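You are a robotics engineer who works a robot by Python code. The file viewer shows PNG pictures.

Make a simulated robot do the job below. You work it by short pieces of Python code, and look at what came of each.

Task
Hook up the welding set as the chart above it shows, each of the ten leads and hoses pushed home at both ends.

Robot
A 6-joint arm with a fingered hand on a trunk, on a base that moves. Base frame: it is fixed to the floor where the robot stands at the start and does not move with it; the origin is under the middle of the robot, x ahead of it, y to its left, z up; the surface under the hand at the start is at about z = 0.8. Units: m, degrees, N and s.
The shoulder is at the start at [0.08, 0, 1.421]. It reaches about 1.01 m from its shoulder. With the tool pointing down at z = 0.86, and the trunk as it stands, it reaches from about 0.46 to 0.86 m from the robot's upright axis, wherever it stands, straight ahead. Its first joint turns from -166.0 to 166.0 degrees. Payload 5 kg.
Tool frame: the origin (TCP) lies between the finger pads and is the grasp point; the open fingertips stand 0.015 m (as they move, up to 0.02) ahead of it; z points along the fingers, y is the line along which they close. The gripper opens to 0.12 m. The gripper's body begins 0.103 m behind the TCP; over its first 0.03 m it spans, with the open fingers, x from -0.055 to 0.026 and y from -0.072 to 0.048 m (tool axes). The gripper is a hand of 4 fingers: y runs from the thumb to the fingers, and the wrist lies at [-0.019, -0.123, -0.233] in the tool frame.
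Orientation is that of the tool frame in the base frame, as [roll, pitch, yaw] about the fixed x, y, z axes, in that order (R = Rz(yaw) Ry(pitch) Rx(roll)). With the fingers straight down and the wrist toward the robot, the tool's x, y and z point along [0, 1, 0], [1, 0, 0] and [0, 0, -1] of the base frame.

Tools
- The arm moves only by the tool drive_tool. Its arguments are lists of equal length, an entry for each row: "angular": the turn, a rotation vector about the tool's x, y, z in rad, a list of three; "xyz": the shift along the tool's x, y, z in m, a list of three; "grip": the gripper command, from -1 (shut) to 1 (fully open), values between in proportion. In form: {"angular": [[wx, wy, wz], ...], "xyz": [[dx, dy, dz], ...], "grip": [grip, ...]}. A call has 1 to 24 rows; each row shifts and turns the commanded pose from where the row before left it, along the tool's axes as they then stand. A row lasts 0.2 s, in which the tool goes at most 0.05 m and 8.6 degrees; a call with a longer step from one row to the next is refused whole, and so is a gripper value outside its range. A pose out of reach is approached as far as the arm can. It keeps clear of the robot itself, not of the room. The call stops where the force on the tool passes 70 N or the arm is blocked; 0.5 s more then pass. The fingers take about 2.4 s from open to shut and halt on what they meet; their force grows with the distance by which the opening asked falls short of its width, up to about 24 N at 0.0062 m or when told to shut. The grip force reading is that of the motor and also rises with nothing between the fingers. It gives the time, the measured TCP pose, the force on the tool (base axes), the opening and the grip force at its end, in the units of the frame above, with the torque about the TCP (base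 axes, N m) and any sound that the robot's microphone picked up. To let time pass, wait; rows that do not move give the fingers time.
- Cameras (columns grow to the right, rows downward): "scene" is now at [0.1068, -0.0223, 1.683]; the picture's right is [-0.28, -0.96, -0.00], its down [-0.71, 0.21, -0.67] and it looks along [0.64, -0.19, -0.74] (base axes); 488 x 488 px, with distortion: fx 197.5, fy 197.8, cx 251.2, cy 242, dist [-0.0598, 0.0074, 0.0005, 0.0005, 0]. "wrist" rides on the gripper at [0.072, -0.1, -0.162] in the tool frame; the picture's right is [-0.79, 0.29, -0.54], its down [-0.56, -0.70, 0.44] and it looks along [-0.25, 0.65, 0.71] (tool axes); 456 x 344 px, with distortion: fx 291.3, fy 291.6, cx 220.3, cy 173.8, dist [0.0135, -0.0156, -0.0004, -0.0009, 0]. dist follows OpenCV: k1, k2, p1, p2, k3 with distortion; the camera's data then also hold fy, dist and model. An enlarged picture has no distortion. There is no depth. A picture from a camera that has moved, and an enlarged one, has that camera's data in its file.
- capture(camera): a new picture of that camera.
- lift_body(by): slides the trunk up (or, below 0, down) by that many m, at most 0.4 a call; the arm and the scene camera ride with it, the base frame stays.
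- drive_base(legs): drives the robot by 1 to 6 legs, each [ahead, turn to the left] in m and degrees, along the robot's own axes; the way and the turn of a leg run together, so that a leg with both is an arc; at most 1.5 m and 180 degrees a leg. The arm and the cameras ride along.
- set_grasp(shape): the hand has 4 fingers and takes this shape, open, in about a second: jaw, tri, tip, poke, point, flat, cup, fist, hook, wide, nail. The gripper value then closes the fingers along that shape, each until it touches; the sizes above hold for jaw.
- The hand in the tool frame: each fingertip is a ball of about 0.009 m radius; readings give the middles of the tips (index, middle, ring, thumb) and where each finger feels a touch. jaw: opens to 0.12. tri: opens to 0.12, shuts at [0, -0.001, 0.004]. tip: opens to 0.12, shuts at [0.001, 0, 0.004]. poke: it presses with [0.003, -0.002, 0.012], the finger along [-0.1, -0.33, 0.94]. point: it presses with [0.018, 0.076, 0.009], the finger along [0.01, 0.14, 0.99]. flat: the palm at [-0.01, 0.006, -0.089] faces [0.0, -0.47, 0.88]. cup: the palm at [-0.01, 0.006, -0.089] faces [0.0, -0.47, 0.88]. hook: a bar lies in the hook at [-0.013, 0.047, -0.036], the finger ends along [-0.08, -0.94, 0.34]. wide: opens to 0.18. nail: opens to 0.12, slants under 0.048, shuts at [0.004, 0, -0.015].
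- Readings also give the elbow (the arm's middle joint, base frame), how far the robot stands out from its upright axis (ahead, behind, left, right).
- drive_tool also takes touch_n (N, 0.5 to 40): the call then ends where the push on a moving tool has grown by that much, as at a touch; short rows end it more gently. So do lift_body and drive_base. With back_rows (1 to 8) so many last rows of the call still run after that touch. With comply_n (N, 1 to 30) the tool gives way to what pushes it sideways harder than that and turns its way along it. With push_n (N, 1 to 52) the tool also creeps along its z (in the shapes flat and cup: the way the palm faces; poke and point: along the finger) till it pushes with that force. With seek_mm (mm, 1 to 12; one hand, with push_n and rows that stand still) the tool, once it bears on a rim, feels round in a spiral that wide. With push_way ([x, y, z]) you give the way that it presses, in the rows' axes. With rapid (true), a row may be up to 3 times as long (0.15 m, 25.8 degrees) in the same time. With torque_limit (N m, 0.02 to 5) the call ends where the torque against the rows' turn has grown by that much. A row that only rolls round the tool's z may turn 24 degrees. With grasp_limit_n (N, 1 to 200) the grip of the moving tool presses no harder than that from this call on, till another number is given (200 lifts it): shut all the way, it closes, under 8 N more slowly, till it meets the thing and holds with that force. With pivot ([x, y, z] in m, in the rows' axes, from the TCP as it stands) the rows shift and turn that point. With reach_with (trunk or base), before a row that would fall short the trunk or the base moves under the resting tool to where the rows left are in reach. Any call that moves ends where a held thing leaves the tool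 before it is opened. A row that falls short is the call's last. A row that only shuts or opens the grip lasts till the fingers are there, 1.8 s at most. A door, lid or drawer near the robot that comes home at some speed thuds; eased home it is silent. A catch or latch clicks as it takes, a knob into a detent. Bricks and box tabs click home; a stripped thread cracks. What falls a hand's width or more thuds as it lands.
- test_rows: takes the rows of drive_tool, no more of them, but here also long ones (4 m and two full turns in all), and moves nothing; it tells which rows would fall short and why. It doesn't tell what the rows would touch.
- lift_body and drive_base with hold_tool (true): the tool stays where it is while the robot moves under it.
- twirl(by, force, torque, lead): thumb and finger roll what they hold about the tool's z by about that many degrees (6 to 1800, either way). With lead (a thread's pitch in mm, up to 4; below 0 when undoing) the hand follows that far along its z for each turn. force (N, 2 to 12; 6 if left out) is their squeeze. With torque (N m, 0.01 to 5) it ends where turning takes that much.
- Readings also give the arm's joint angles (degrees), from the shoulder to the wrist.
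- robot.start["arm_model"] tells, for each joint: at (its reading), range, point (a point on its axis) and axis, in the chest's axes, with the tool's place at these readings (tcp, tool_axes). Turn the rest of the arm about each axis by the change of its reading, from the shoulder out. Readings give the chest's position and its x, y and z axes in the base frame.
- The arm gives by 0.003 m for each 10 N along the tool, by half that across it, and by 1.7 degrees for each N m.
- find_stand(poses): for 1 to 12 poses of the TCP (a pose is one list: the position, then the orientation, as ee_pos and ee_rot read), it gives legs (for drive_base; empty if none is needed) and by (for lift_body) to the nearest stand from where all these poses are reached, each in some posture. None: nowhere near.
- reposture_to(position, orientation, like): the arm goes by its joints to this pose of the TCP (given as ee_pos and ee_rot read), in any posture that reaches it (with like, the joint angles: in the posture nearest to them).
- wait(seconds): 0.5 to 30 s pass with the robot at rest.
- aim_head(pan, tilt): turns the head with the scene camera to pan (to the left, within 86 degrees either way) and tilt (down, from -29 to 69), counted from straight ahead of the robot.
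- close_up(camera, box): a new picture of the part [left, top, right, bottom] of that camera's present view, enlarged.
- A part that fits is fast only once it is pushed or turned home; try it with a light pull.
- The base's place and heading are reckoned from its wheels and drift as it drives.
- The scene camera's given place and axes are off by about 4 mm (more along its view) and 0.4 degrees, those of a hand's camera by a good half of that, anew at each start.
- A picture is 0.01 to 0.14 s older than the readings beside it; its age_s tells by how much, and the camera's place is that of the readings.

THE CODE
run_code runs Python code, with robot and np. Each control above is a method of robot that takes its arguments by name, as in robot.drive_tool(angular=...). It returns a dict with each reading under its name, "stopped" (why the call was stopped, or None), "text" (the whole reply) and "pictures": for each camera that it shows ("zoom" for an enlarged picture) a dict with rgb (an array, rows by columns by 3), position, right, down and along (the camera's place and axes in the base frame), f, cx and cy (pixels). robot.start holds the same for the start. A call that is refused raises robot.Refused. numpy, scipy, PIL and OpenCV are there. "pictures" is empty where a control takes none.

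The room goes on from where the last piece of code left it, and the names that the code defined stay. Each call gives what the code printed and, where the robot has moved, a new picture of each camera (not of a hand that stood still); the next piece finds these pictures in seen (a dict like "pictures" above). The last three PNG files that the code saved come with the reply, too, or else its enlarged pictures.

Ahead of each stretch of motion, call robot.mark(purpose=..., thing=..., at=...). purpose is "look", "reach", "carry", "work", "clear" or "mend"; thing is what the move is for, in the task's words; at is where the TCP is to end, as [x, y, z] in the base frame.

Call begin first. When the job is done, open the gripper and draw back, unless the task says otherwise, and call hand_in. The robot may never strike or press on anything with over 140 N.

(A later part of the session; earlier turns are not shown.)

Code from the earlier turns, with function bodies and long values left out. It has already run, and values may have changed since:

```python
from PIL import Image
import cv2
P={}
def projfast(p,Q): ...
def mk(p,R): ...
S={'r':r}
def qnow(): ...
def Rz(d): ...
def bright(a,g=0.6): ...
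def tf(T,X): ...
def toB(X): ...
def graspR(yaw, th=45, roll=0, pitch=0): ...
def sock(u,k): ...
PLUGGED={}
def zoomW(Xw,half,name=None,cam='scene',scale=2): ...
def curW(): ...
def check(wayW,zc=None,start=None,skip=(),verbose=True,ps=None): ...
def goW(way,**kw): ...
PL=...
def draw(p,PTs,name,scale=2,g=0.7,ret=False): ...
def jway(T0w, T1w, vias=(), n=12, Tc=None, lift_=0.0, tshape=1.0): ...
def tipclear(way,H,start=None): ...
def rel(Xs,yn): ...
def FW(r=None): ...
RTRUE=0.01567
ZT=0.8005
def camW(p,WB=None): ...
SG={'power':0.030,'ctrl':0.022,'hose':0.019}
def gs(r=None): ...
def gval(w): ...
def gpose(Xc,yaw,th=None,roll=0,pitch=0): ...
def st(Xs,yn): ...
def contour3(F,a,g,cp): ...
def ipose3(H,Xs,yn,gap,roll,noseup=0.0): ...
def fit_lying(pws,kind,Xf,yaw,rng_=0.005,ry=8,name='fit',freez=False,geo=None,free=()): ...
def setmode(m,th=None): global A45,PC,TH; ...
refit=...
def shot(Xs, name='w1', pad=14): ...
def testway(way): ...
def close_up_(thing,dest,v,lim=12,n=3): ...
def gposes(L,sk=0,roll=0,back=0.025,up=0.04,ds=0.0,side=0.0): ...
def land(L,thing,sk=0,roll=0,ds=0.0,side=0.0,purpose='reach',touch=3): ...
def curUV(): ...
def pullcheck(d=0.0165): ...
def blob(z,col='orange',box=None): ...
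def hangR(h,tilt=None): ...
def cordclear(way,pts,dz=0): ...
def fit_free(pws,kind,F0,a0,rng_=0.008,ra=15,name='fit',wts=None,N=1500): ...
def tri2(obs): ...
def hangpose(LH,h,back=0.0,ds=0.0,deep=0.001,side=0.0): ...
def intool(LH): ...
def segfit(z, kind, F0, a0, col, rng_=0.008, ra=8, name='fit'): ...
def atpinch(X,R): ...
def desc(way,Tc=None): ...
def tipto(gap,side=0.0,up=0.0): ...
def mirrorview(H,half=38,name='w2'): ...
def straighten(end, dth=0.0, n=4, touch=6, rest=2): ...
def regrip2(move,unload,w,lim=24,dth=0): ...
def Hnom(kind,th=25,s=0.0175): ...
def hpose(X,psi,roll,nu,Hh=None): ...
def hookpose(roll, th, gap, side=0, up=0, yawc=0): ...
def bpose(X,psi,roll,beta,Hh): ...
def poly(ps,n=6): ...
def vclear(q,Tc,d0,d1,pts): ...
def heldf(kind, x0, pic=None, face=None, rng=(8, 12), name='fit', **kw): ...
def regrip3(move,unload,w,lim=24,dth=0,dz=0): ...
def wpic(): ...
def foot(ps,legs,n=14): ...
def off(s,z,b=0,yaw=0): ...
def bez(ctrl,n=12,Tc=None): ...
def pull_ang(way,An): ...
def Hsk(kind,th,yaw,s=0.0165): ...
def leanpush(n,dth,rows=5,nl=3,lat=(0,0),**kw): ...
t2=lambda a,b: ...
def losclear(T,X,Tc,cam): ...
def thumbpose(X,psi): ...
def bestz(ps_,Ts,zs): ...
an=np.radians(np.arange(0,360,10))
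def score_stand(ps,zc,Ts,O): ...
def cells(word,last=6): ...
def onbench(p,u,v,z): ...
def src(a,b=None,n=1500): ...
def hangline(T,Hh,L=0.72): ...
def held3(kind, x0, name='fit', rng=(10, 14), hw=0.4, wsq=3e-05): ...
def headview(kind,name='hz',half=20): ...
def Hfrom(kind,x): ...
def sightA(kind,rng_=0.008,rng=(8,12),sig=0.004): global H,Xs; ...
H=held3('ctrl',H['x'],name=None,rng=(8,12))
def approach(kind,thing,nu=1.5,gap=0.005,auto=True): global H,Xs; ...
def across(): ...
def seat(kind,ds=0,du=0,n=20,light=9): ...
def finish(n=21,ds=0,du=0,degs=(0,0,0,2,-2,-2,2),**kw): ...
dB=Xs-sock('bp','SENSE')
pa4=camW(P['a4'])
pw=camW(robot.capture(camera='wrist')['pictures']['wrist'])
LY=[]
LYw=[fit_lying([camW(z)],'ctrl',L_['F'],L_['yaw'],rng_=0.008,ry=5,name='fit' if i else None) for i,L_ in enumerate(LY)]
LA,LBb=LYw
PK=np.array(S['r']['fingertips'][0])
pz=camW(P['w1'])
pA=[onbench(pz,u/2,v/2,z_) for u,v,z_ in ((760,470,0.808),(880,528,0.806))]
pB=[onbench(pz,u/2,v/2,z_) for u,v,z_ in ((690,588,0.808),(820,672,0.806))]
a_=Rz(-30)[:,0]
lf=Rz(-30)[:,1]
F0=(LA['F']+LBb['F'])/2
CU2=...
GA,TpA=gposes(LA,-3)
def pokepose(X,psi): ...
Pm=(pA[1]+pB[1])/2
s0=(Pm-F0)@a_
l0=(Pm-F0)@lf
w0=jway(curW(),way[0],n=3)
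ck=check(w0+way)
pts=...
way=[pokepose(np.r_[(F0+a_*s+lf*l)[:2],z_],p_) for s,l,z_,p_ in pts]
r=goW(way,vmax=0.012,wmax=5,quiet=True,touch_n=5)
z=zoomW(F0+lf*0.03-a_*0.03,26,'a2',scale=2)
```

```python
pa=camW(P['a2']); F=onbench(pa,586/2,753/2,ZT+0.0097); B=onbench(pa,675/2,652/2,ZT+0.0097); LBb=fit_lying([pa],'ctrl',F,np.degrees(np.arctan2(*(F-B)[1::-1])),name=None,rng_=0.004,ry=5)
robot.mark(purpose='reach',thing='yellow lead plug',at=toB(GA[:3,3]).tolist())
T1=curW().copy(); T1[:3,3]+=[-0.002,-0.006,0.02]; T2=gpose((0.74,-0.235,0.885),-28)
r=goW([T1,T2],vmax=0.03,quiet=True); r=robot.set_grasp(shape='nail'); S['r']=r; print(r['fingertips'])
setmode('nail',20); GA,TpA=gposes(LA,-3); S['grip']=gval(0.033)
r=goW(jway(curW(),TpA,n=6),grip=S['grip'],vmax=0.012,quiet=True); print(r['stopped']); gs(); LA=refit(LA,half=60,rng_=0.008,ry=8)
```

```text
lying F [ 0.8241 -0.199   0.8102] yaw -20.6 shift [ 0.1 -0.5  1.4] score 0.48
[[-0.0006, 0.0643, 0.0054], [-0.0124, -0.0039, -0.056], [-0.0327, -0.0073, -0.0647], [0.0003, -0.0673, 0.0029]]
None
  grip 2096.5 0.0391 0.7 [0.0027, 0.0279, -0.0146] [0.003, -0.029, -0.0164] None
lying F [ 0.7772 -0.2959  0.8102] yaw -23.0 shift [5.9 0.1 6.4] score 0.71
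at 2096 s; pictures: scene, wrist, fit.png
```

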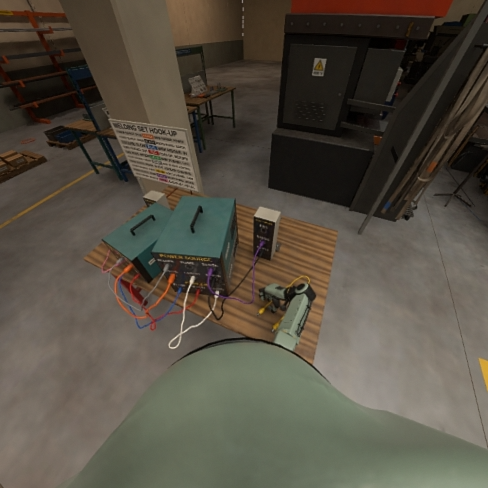

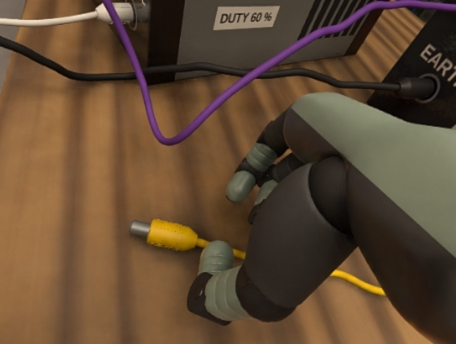

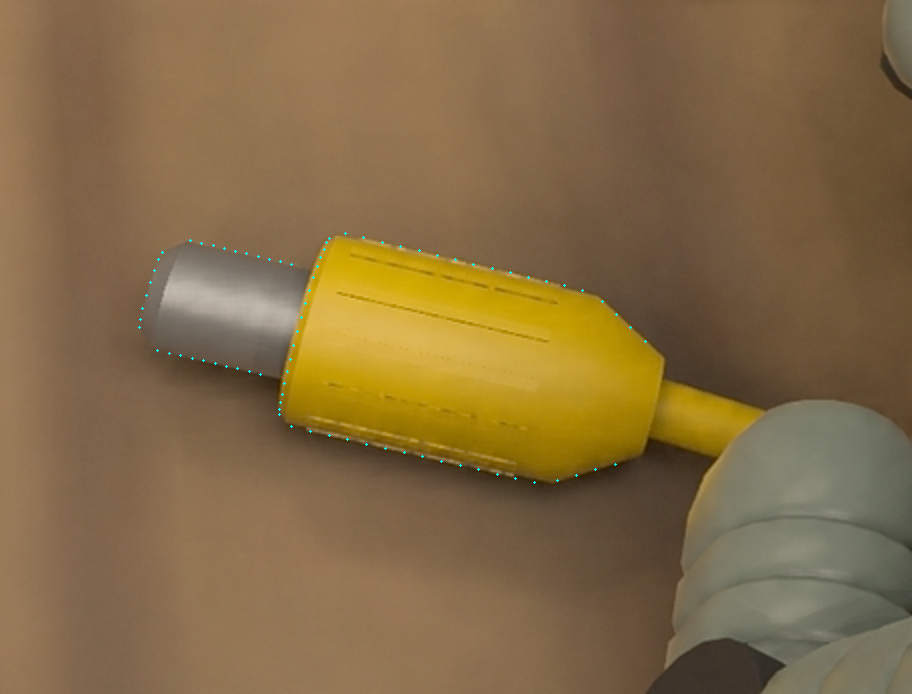

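```python
def pick(L,thing,dest,v,sk=-4,ds=0.001,lim=13,side=0.0,roll=0):
    global H
    G=land(L,thing,sk=sk,ds=ds,side=side,roll=roll); L3=refit(L,half=55,rng_=0.005,ry=6); c,s=intool(L3)
    if abs(c[1])<0.006 and np.linalg.norm(c[[0,2]])<0.004 and abs(s-SG[L['kind']]-ds)<0.0035:
        close_up_(thing,dest,v,lim=lim,n=1); H=held3(L['kind'],np.array([0,0,s*1000,-3,0.]),rng=(8,10)); print(qnow().round(0))
    else: print('NOT CLOSED')
    return L3
L3=pick(LA,'yellow lead plug',sock('bp','FAN'),[-0.005,0.012,0.03])
```

```text
down: stopped in row 4: th Pc err mm [ 0.1  0.4 -0.5] z 0.811 touch [None, None, None, [-0.0027, -0.0303, -0.007]] [[0.0026, 0.0262, -0.0149], [-0.0109, -0.0035, -0.0547], [-0.0329, -0.0078, -0.0658], [0.0033, -0.0268, -0.017]] [ 38.  16.  54.  43. -76. -75.]
lying F [ 0.7777 -0.295   0.8102] yaw -22.8 shift [0.5 1.  0.2] score 0.72
axis off pinch: y -3.9 up(toward palm) -0.6, behind face 22.4 yaw -4.3 th_eff 19.9
None 2101.8 Pc [ 0.7588 -0.2866  0.8112] [[0.0053, 0.0142, -0.0153], [-0.0112, -0.0032, -0.069], [-0.0328, -0.0057, -0.0766], [0.0029, -0.0191, -0.0169]] [[0.0051, 0.008, -0.0152], None, None, [0.0028, -0.0121, -0.0162]]
  F W [0.3 0.9 3.1] T W [-0.021 -0.007  0.01 ] tips [0.0053, 0.0142, -0.0153] [0.0029, -0.0191, -0.0169]
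  grip 2101.8 0.0132 12.9 [0.0053, 0.0142, -0.0153] [0.0029, -0.0191, -0.0169] ([0.0051, 0.008, -0.0152], [0.0028, -0.0121, -0.0162])
None
  grip 2102.8 0.0128 5.4 [0.0053, 0.0142, -0.0153] [0.0029, -0.0191, -0.0169] ([0.0041, 0.0068, -0.0148], [0.0036, -0.0118, -0.016])
held3 [ 0.7 -1.1 21.  -1.4 -2.7] score 0.70 tip [ 0.0367 -0.0027 -0.0005] next [(0.7, -1, -3), (0.7, -1, -3), (0.7, -1, -3), (0.7, -1, -3), (0.7, -1, -3), (0.7, -1, -3), (0.68, -4, 1)]
[ 39.  14.  61.  42. -81. -72.]
at 2103 s; pictures: scene, wrist, fit.png
```

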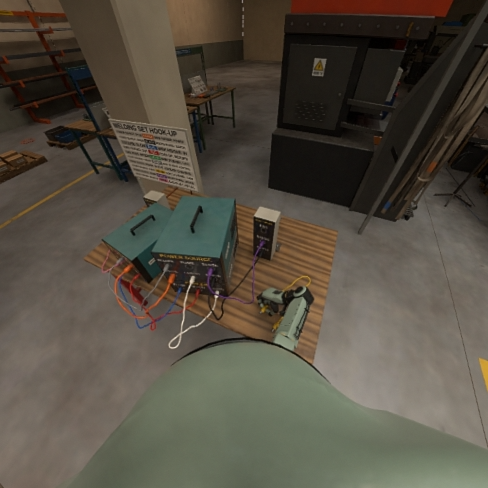

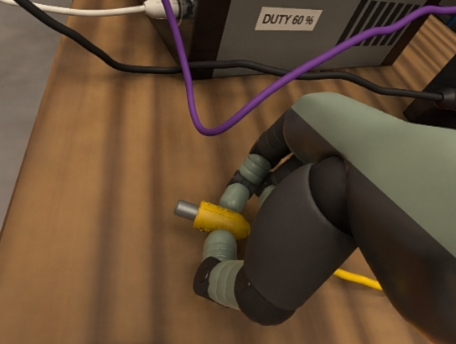

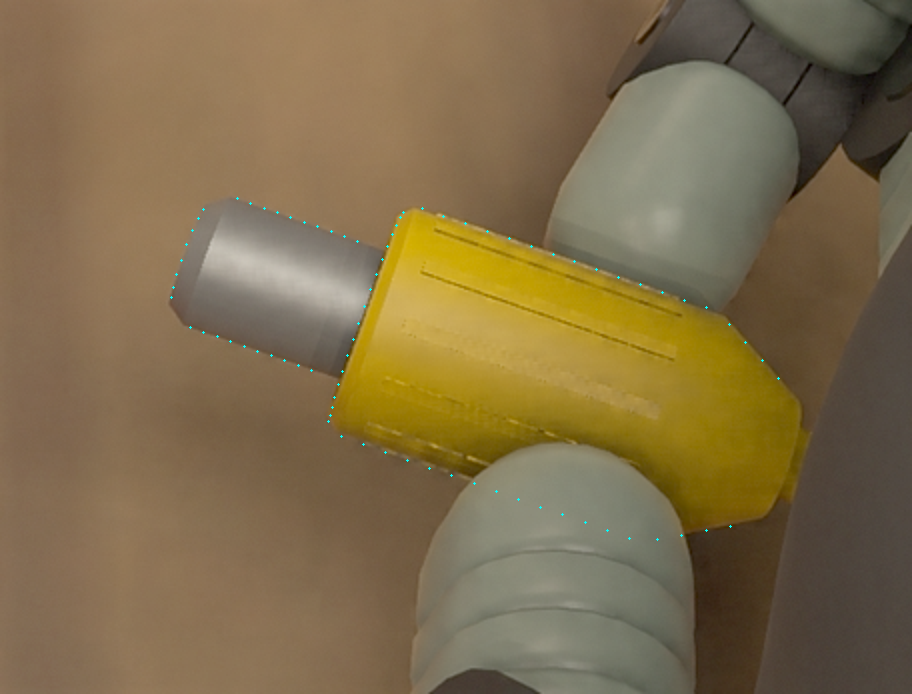

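```python
yn=0.0; n_=Rz(yn)[:,0]; sd=Rz(yn)[:,1]; Xs=sock('bp','FAN')+dB; S['roll']=58
Tg=ipose3(H,Xs,yn,0.04,58,2); way=jway(curW(),Tg,vias=[(0.76,-0.24,1.0),(0.66,-0.33,1.08)],n=20); desc(way[1::3]); ck=check(way); tipclear(way,H); cc=cordclear(way,CU2); print(cc); ok=testway(way)
if ck and ck[0]>3 and ck[1]>0.012 and ok and cc>0.01:
    robot.mark(purpose='carry',thing='yellow lead to booth FAN',at=toB(ipose3(H,Xs,yn,-0.015,58,0)[:3,3]).tolist())
    r=goW(way,vmax=0.03,wmax=8,quiet=True); print(r['stopped'],r['time_s']); gs(); FW(r)
    sightA('ctrl',rng_=0.008,rng=(10,15)); print('  off model',(Rz(-yn)@(Xs-sock('bp','FAN')-dB)*1000).round(1)); Xs1=Xs.copy(); z=zoomW((0.68,-0.28,0.9),60,'a2',scale=2)
```

```text
pinch [ 0.75 -0.27  0.89] nose yaw -38 up 4 U up -82 [40, 13, 72, 38, -88, -50]
  pinch [ 0.73 -0.27  0.95] nose yaw -60 up 11 U up -68 [39, 13, 82, 34, -95, -20]
  pinch [ 0.71 -0.28  1.  ] nose yaw -83 up 12 U up -57 [38, 15, 88, 31, -99, 9]
  pinch [ 0.67 -0.3   1.04] nose yaw -108 up 10 U up -49 [34, 17, 92, 27, -100, 38]
  pinch [ 0.63 -0.33  1.06] nose yaw -132 up 7 U up -43 [30, 20, 91, 22, -98, 67]
  pinch [ 0.57 -0.37  1.06] nose yaw -157 up 4 U up -38 [24, 23, 87, 17, -92, 95]
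  pinch [ 0.52 -0.41  1.05] nose yaw 178 up 1 U up -32 [18, 29, 76, 12, -82, 124]
joint margin 15 [  35.   17.   91.   28. -100.   30.] clear 0.038 ('table', 'idx') max step 7 end q [ 18.  29.  76.  12. -82. 124.]
tip clear 0.040 table 0 / 46
0.018
every row is in reach
None 2107.7
  grip 2107.7 0.0129 6.5 [0.0053, 0.0142, -0.0153] [0.0029, -0.0191, -0.0169] ([0.0045, 0.0067, -0.0147], [0.0034, -0.0112, -0.0169])
  F W [ 1.1  0.1 -0.6] T W [ 0.007 -0.021 -0.01 ] tips [0.0053, 0.0142, -0.0153] [0.0029, -0.0191, -0.0169]
ring [ 0.4423 -0.407   1.048 ] shift (out,side,up) mm [ 1.5  0.7 -0.4] score 1.00
ringfine [ 0.4428 -0.4065  1.0492] shift (out,side,up) [0.4 0.4 1.1] yaw -0.1 n 120 rms 0.19
held3 [ 0.7 -1.  21.2 -2.3 -3. ] score 0.67 tip [ 0.0368 -0.003  -0.0008] next [(0.67, -2, -3), (0.67, -2, -3), (0.67, -2, -3), (0.67, -2, -3), (0.65, -5, 1), (0.65, -5, 1), (0.65, -5, 1)]
  th_eff 23
tip gap/side/up mm [38.8 -1.7  2.3] axis side/up deg [0.8 1.6]
  off model [1.9 1.1 0.7]
at 2108 s; pictures: scene, wrist, fit.png, a2.png
```

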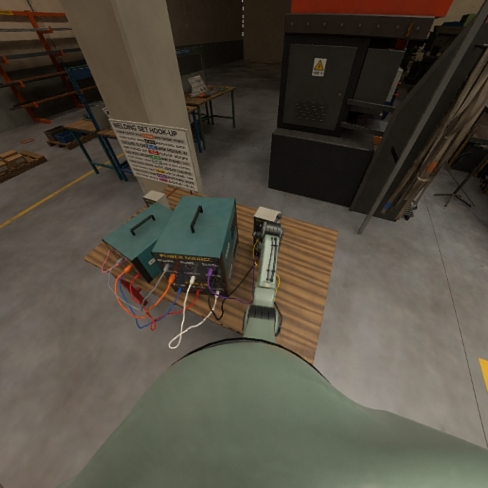

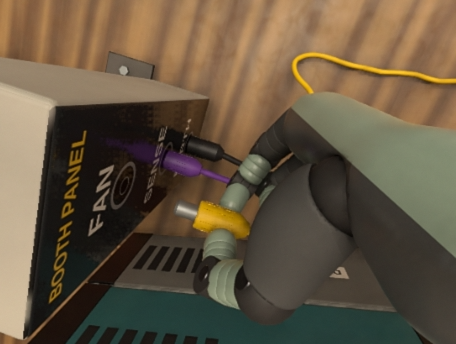

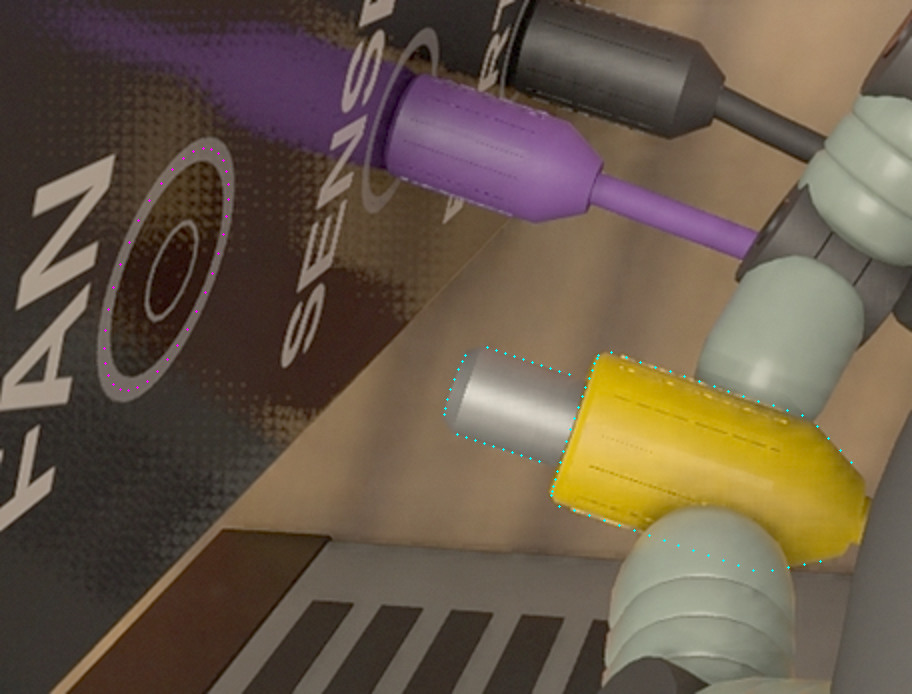

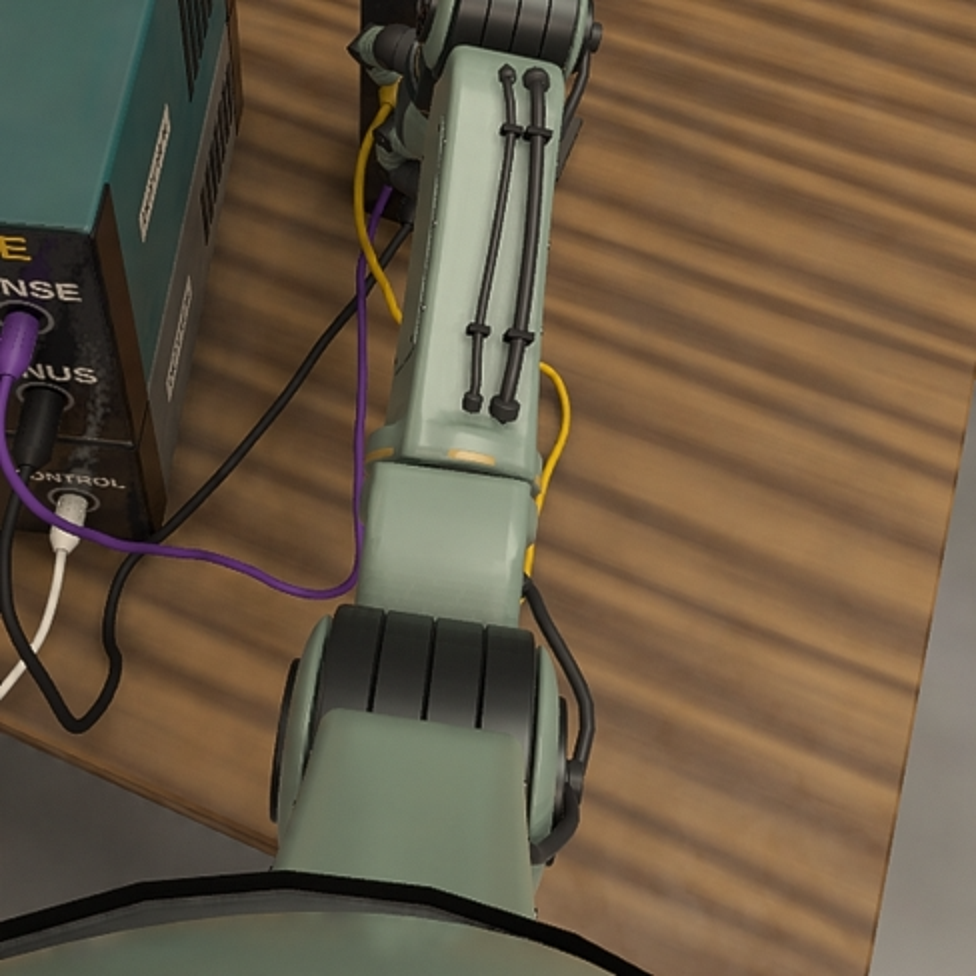

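```python
def approach(kind,thing,nu=1.5,gap=0.005,touch=3,lim=None):
    global H,Xs
    T=ipose3(H,Xs,yn,gap,S['roll'],nu); ck=check([T]); X1=Xs.copy()
    if not(ck and ck[0]>2 and ck[1]>0.002): print('NOT MOVED'); return
    r=goW([T],vmax=0.012,wmax=4,quiet=True,nmin=3,**({} if lim is None else dict(grasp_limit_n=lim))); print(r['stopped']); gs()
    robot.mark(purpose='work',thing=thing,at=toB(ipose3(H,Xs,yn,-0.015,S['roll'],0)[:3,3]).tolist())
    for k in range(2):
        t,v,w=across(); dX=(Rz(-yn)@(Xs-X1))[1:]; al=t[1:]@v+0.6*(dX@v); print('  ring moved along %.1f across %.1f'%(dX@v*1000,dX@w*1000),'use along %.1f'%(al*1000))
        c=-w*(t[1:]@w)-v*al; M=curW()[:3,:3].T@Rz(yn)
        if np.linalg.norm(c)<0.0022 or k==1: break
        r=robot.drive_tool(angular=[[0,0,0]]*3,xyz=[(M@np.r_[0,c]).tolist(),[0,0,0],[0,0,0]],grip=[-1]*3); S['r']=r
    if np.linalg.norm(c)<0.003:
        d=t[0]+0.005; rows=[M@np.r_[-0.001,c],M@[-d/2,0,0],M@[-d/2,0,0],np.zeros(3)]
        r=robot.drive_tool(angular=[[0,0,0]]*4,xyz=[x.tolist() for x in rows],grip=[-1]*4,touch_n=touch); S['r']=r; print(r['stopped'] and r['stopped'][:20]); Xs=Xs-Rz(yn)@np.r_[0,v*0.6*(dX@v)]; st(Xs,yn); rel(Xs,yn)
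    z=shot(Xs); Image.fromarray(bright(z['rgb'],0.6)).resize((912,688),Image.BICUBIC).save('z.png')
approach('ctrl','yellow plug into booth FAN',lim=14)
```

```text
joint margin 34 [ 19.  32.  71.  12. -81. 124.] clear 0.037 ('plug bp SENSE', 'idx') max step 5 end q [ 19.  34.  66.  13. -79. 123.]
None
  grip 2109.0 0.0129 6.5 [0.0053, 0.0142, -0.0153] [0.0025, -0.0201, -0.0174] ([0.0038, 0.0069, -0.0157], [0.0043, -0.0115, -0.0163])
ring [ 0.4427 -0.4064  1.0489] shift (out,side,up) mm [-0.   0.1 -0.3] score 0.96
ringfine [ 0.4426 -0.4068  1.0485] shift (out,side,up) [-0.1 -0.4 -0.5] yaw -0.2 n 120 rms 0.18
held3 [ 0.5 -2.  21.2 -3.6 -2.9] score 0.71 tip [ 0.0366 -0.0041 -0.0001] next [(0.71, -4, -3), (0.71, -4, -3), (0.71, -4, -3), (0.69, -8, 2), (0.69, -2, -5), (0.69, -2, -5), (0.69, -2, -5)]
  th_eff 23
tip gap/side/up mm [ 6.7 -0.8  0.6] axis side/up deg [0.5 2.3]
  along 0.2 across -1.0
  ring moved along -0.8 across 0.1 use along -0.3
stopped in row 4: th
  F(out,side,up) [ 1.8  0.1 -1. ] M [ 0.027  0.026 -0.025] pinch [34.7  0.9 -0.6] camgap 0.030 heard None
tip gap/side/up mm [-1.6 -0.5  0.1] axis side/up deg [0.3 2.3]
at 2110 s; pictures: scene, wrist, fit.png, z.png
```

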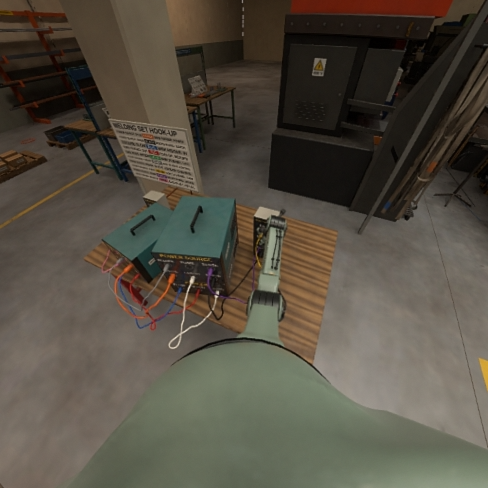

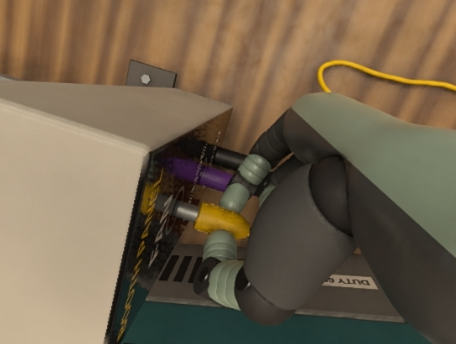

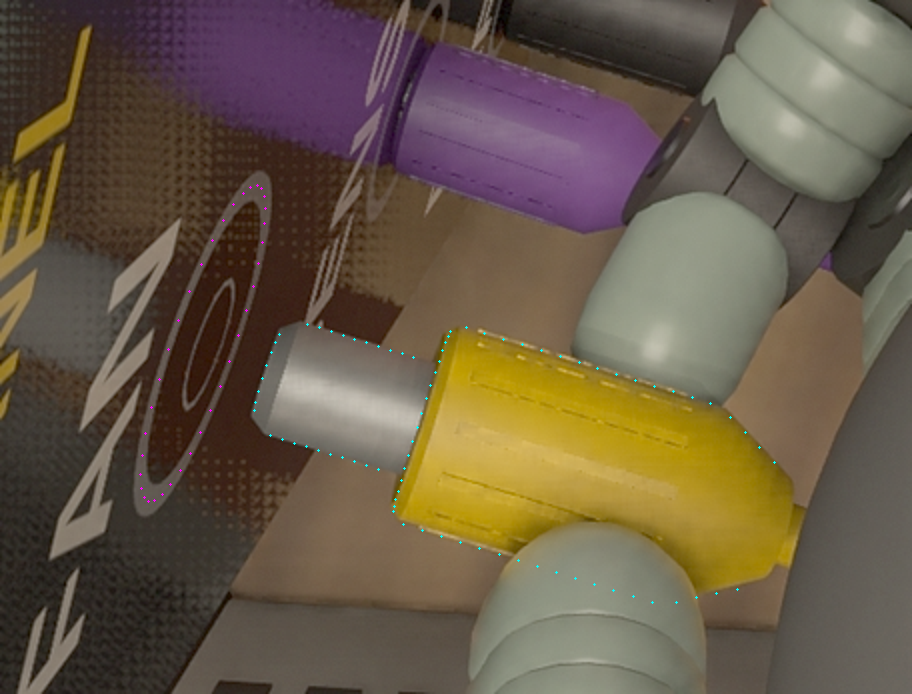

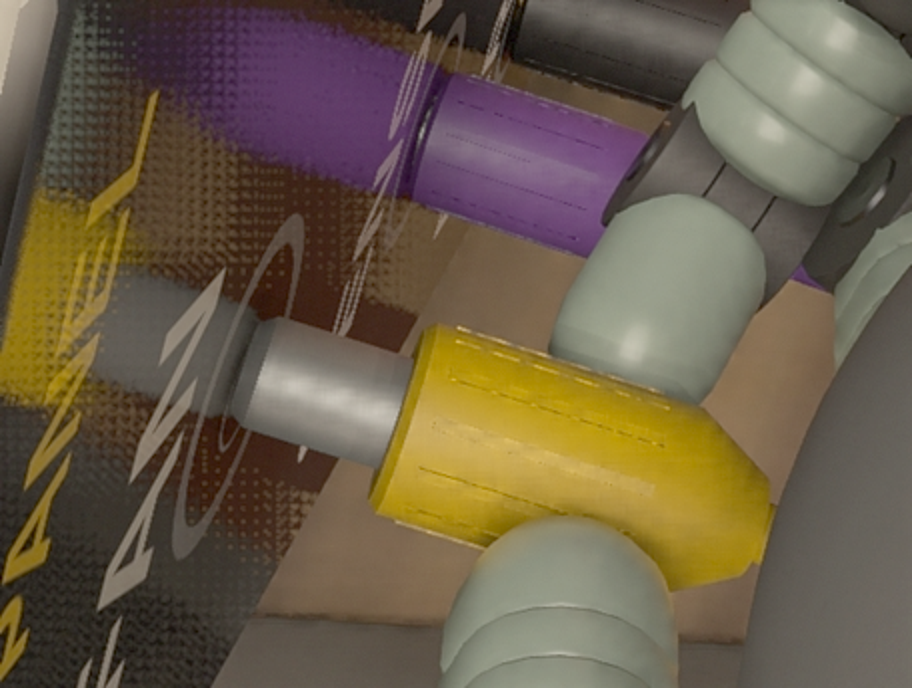

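```python
def retry(touch=3,wal=0.5):
    t,v,w=across(); c=-w*(t[1:]@w)-v*np.clip(t[1:]@v,-0.004,0.004)*wal; M=curW()[:3,:3].T@Rz(yn); print('  shift',(c*1000).round(1))
    rows=[M@np.r_[0.002,c*0.3],M@np.r_[0,c*0.7],np.zeros(3),M@[-0.004,0,0],M@[-0.0035,0,0],np.zeros(3)]
    r=robot.drive_tool(angular=[[0,0,0]]*6,xyz=[x.tolist() for x in rows],grip=[-1]*6,touch_n=touch); S['r']=r; print(r['stopped'] and r['stopped'][:20]); st(Xs,yn); rel(Xs,yn); gs()
    z=shot(Xs); Image.fromarray(bright(z['rgb'],0.6)).resize((912,688),Image.BICUBIC).save('z.png')
retry()
```

```text
ring [ 0.4418 -0.4065  1.0493] shift (out,side,up) mm [-0.8  0.1  0.4] score 0.78
ringfine [ 0.4416 -0.407   1.0481] shift (out,side,up) [-0.2 -0.5 -1.2] yaw -0.1 n 87 rms 0.23
held3 [ 0.4 -2.6 20.8 -3.3 -2.4] score 0.74 tip [ 0.0358 -0.0032  0.0002] next [(0.74, -3, -2), (0.74, -3, -2), (0.74, -3, -2), (0.74, -3, -2), (0.74, -3, -2), (0.74, -3, -2), (0.74, -3, -2)]
  th_eff 22
tip gap/side/up mm [ 0.   0.8 -2.2] axis side/up deg [1.  2.2]
  along -1.5 across 1.7
  shift [-1.2  1.5]
stopped in row 6: th
  F(out,side,up) [ 1.4  0.1 -0.3] M [ 0.005  0.025 -0.01 ] pinch [34.2  1.3  0.2] camgap 0.030 heard None
tip gap/side/up mm [-1.2 -0.3  0.2] axis side/up deg [1.  2.2]
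  grip 2111.9 0.0122 9.4 [0.0053, 0.0142, -0.0153] [0.0029, -0.0197, -0.0162] ([0.0046, 0.0077, -0.0154], [0.0038, -0.0101, -0.0158])
at 2112 s; pictures: scene, wrist, fit.png, z.png
```

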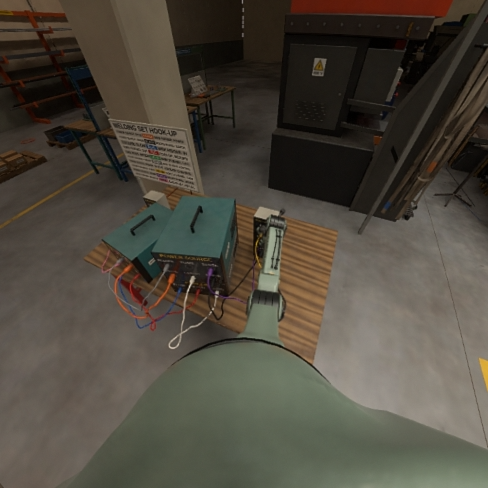

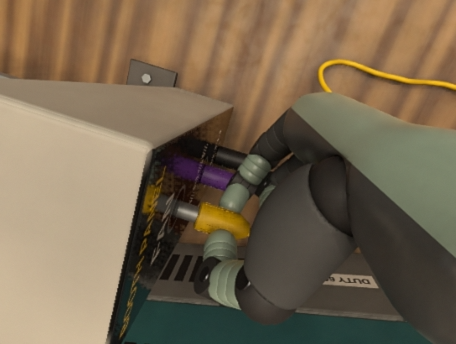

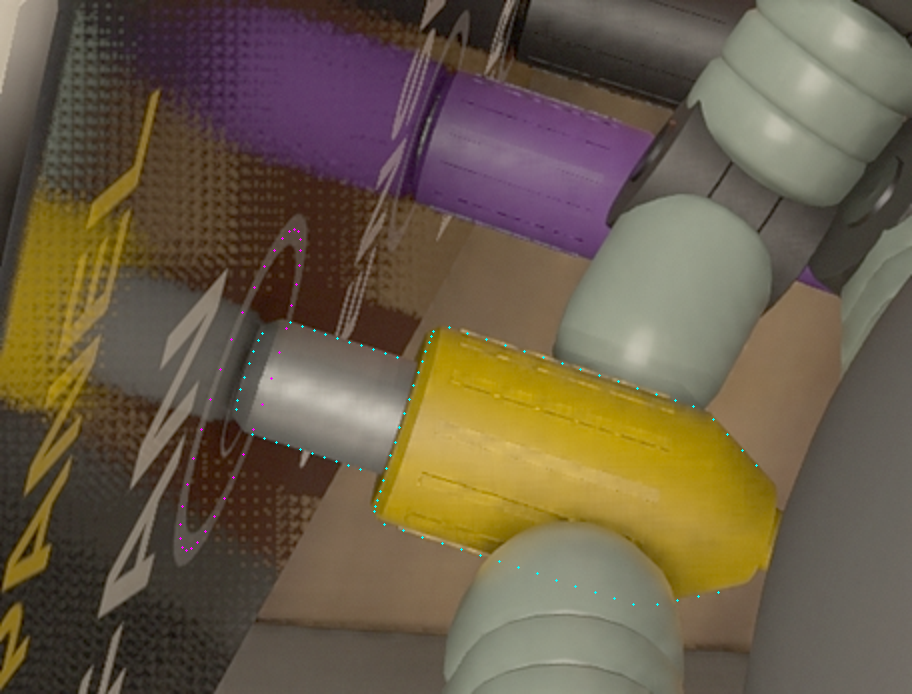

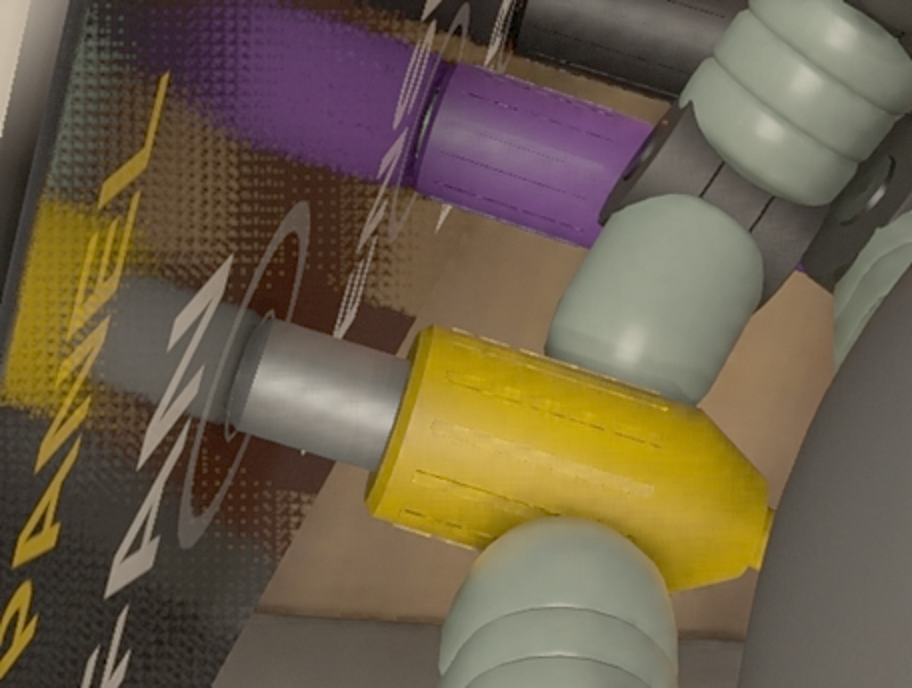

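```python
t,v,w=across(); Tw=curW(); p=camW(zoomW(Xs+n_*0.012,14)); ring_=Xs+np.outer(np.cos(an),sd)*RTRUE+np.outer(np.sin(an),[0,0,RTRUE]); ringS=PLUGGED['bp SENSE'][0]+np.outer(np.cos(an),sd)*RTRUE+np.outer(np.sin(an),[0,0,RTRUE])
draw(p,[contour3(tf(Tw,H['F']),Tw[:3,:3]@H['a'],PL['ctrl'],p['position'])[0],ring_,ringS],'hz',g=0.7); print(projfast(p,Xs+Rz(yn)@np.r_[0,v*0.002])-projfast(p,Xs))
```

```text
ring [ 0.4419 -0.4067  1.0486] shift (out,side,up) mm [0.2 0.3 0.5] score 0.78
ringfine [ 0.4417 -0.4071  1.0476] shift (out,side,up) [-0.2 -0.4 -1.1] yaw -0.2 n 87 rms 0.23
held3 [ 0.3 -2.5 20.4 -3.8 -2.7] score 0.72 tip [ 0.0358 -0.0033  0.0003] next [(0.71, 0, -7), (0.71, 0, -7), (0.71, 0, -7), (0.71, 0, -7), (0.71, -1, -6), (0.7, -5, -1), (0.7, -5, -1)]
  th_eff 23
tip gap/side/up mm [-0.6 -0.4 -1.5] axis side/up deg [0.6 2.4]
  along -1.5 across 0.3
[[ 2.3232 -2.5055]]
at 2112 s; pictures: fit.png, hz.png
```

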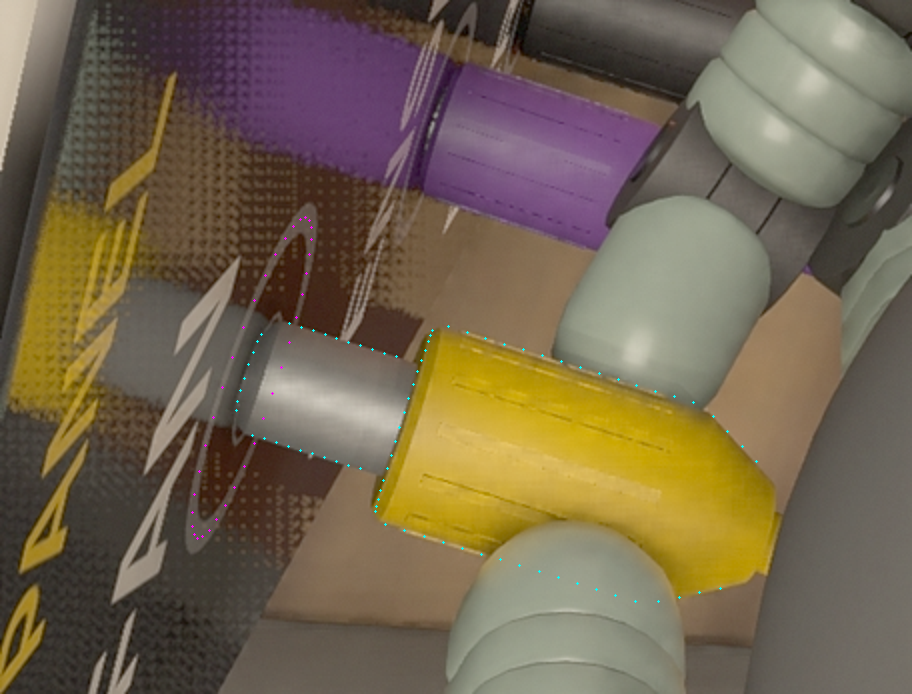

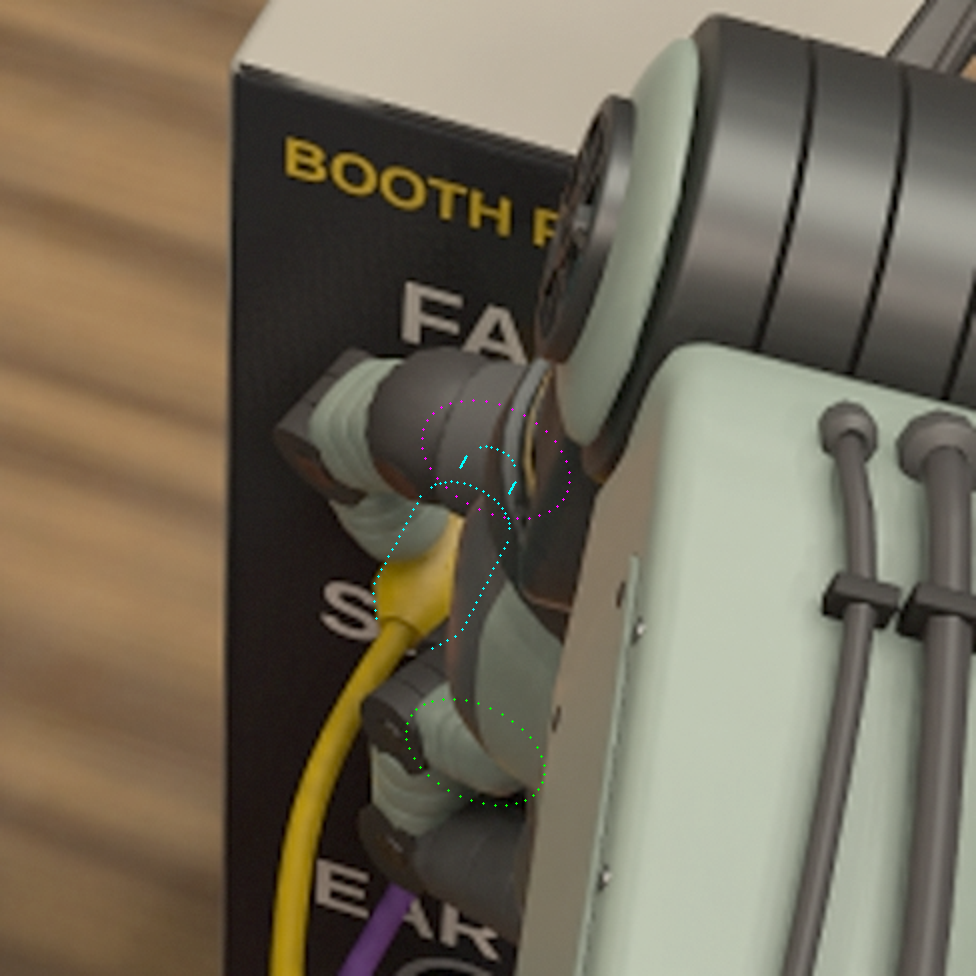

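```python
c=v*0.0018-w*0.0003; M=curW()[:3,:3].T@Rz(yn)
rows=[M@np.r_[0.0015,c*0.4],M@np.r_[0,c*0.6],np.zeros(3),M@[-0.004,0,0],M@[-0.0035,0,0],np.zeros(3)]
r=robot.drive_tool(angular=[[0,0,0]]*6,xyz=[x.tolist() for x in rows],grip=[-1]*6,touch_n=3.5); S['r']=r; print(r['stopped'] and r['stopped'][:20]); st(Xs,yn); t=rel(Xs,yn); gs()
z=shot(Xs); Image.fromarray(bright(z['rgb'],0.6)).resize((912,688),Image.BICUBIC).save('z.png')
```

```text
stopped in row 5: th
  F(out,side,up) [0.9 0.4 0.6] M [0.005 0.009 0.052] pinch [34.   1.2  2.5] camgap 0.029 heard None
tip gap/side/up mm [-1.3  0.1  1.2] axis side/up deg [0.4 2.4]
  grip 2113.5 0.0131 8.3 [0.0053, 0.0142, -0.0153] [0.0029, -0.0192, -0.0177] ([0.0042, 0.0065, -0.0149], [0.0045, -0.0116, -0.0165])
at 2114 s; pictures: scene, wrist, z.png
```

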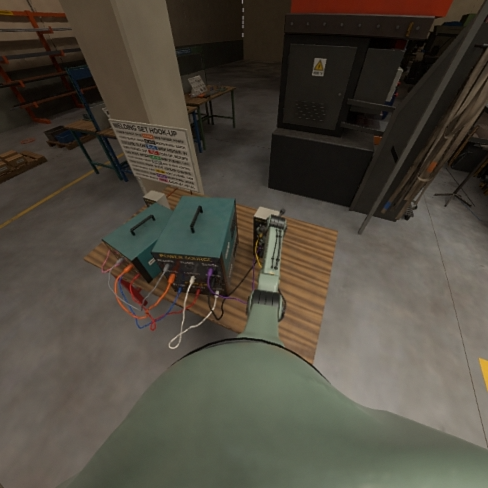

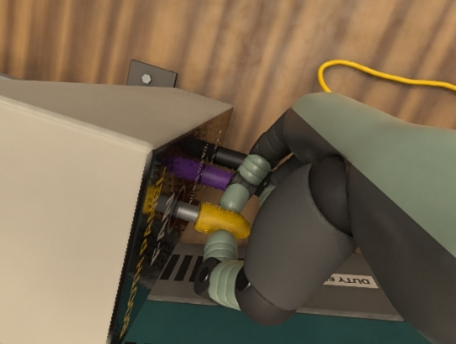

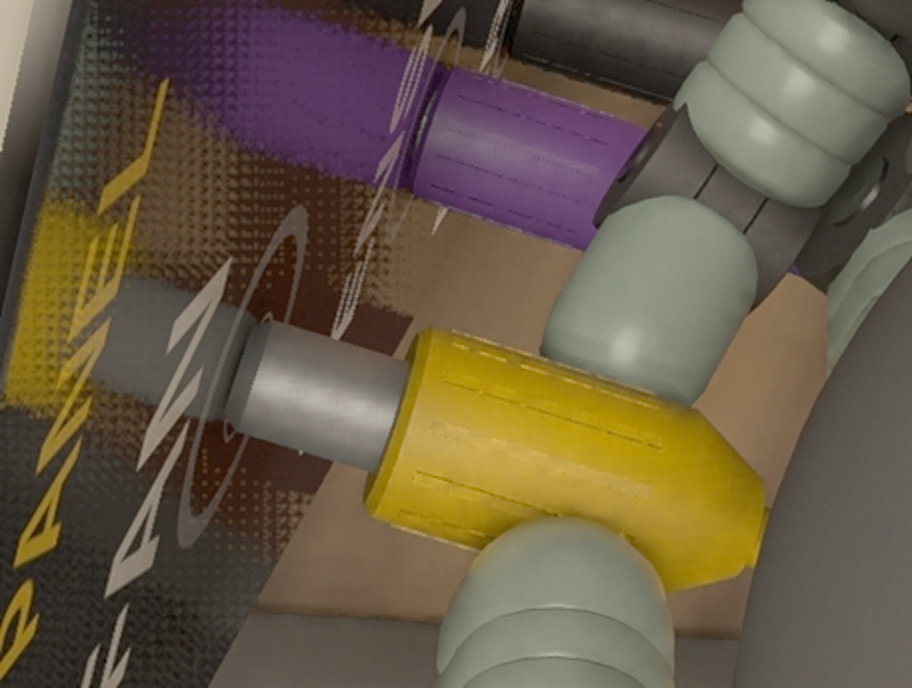

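```python
z=zoomW(Xs,20,cam='wrist'); p=camW(z); im=Image.fromarray(bright(z['rgb'],0.5)).resize((1368,1032),Image.BICUBIC); a=np.array(im)
for rr,col in ((0.0058,(255,0,255)),):
    for u,v_ in projfast(p,Xs+np.outer(np.cos(an),sd)*rr+np.outer(np.sin(an),[0,0,rr])): cv2.circle(a,(int(u*3+1),int(v_*3+1)),1,col,-1)
Image.fromarray(a).save('z.png'); print(projfast(p,Xs+Rz(yn)@np.r_[0,v*0.001])*3-projfast(p,Xs)*3,projfast(p,Xs+n_*0.001)*3-projfast(p,Xs)*3,projfast(p,Xs+Rz(yn)@np.r_[0,w*0.001])*3-projfast(p,Xs)*3)
```

```text
[[-6.975  -2.7736]] [[47.7734 15.2864]] [[ 16.4015 -48.3092]]
at 2114 s; pictures: z.png
```

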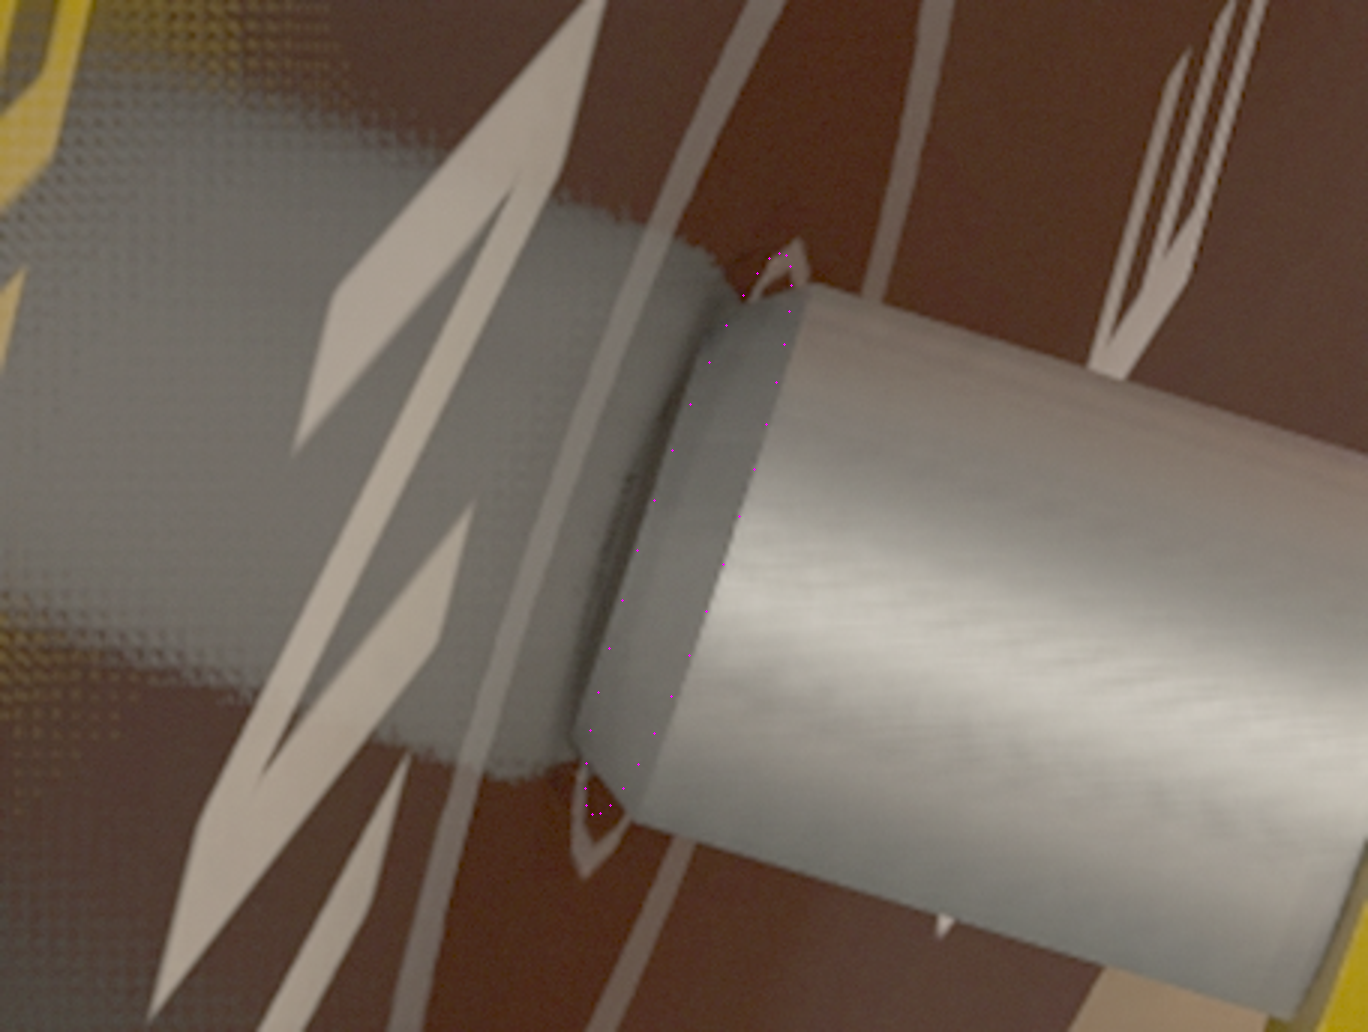

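```python
c=-v*0.005-w*0.0005; M=curW()[:3,:3].T@Rz(yn)
rows=[M@np.r_[0.002,c*0.2],M@np.r_[0,c*0.8],np.zeros(3),M@[-0.004,0,0],M@[-0.004,0,0],np.zeros(3)]
r=robot.drive_tool(angular=[[0,0,0]]*6,xyz=[x.tolist() for x in rows],grip=[-1]*6,touch_n=3.5); S['r']=r; print(r['stopped'] and r['stopped'][:20]); st(Xs,yn); t=rel(Xs,yn); gs()
def tight(half=20):
    z=zoomW(Xs,half,cam='wrist'); p=camW(z); Image.fromarray(bright(z['rgb'],0.5)).resize((1368,1032),Image.BICUBIC).save('z.png')
    cv=Rz(-yn)@(p['position']-Xs); v=cv[1:]/np.linalg.norm(cv[1:]); w=np.array([v[1],-v[0]]); J=[(projfast(p,Xs+Rz(yn)@d*0.001)-projfast(p,Xs))[0]*3 for d in (np.r_[0,v],np.r_[0,w],np.r_[1,0,0])]
    print('px/mm along',J[0].round(1),'across',J[1].round(1),'out',J[2].round(1),'v',v.round(2)); return v,w,J
v,w,J=tight()
```

```text
stopped in row 6: th
  F(out,side,up) [ 1.3 -0.7 -0.1] M [-0.019  0.057 -0.049] pinch [32.9 -3.9 -1.6] camgap 0.029 heard None
tip gap/side/up mm [-3.  -4.6 -3. ] axis side/up deg [0.6 2.6]
  grip 2115.3 0.0127 10.0 [0.0053, 0.0142, -0.0153] [0.0024, -0.0193, -0.0157] ([0.004, 0.0067, -0.0151], [0.0035, -0.0124, -0.0166])
px/mm along [-6.8 -2.2] across [ 16.7 -49.4] out [48.9 15.8] v [0.43 0.9 ]
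at 2115 s; pictures: scene, wrist, z.png
```

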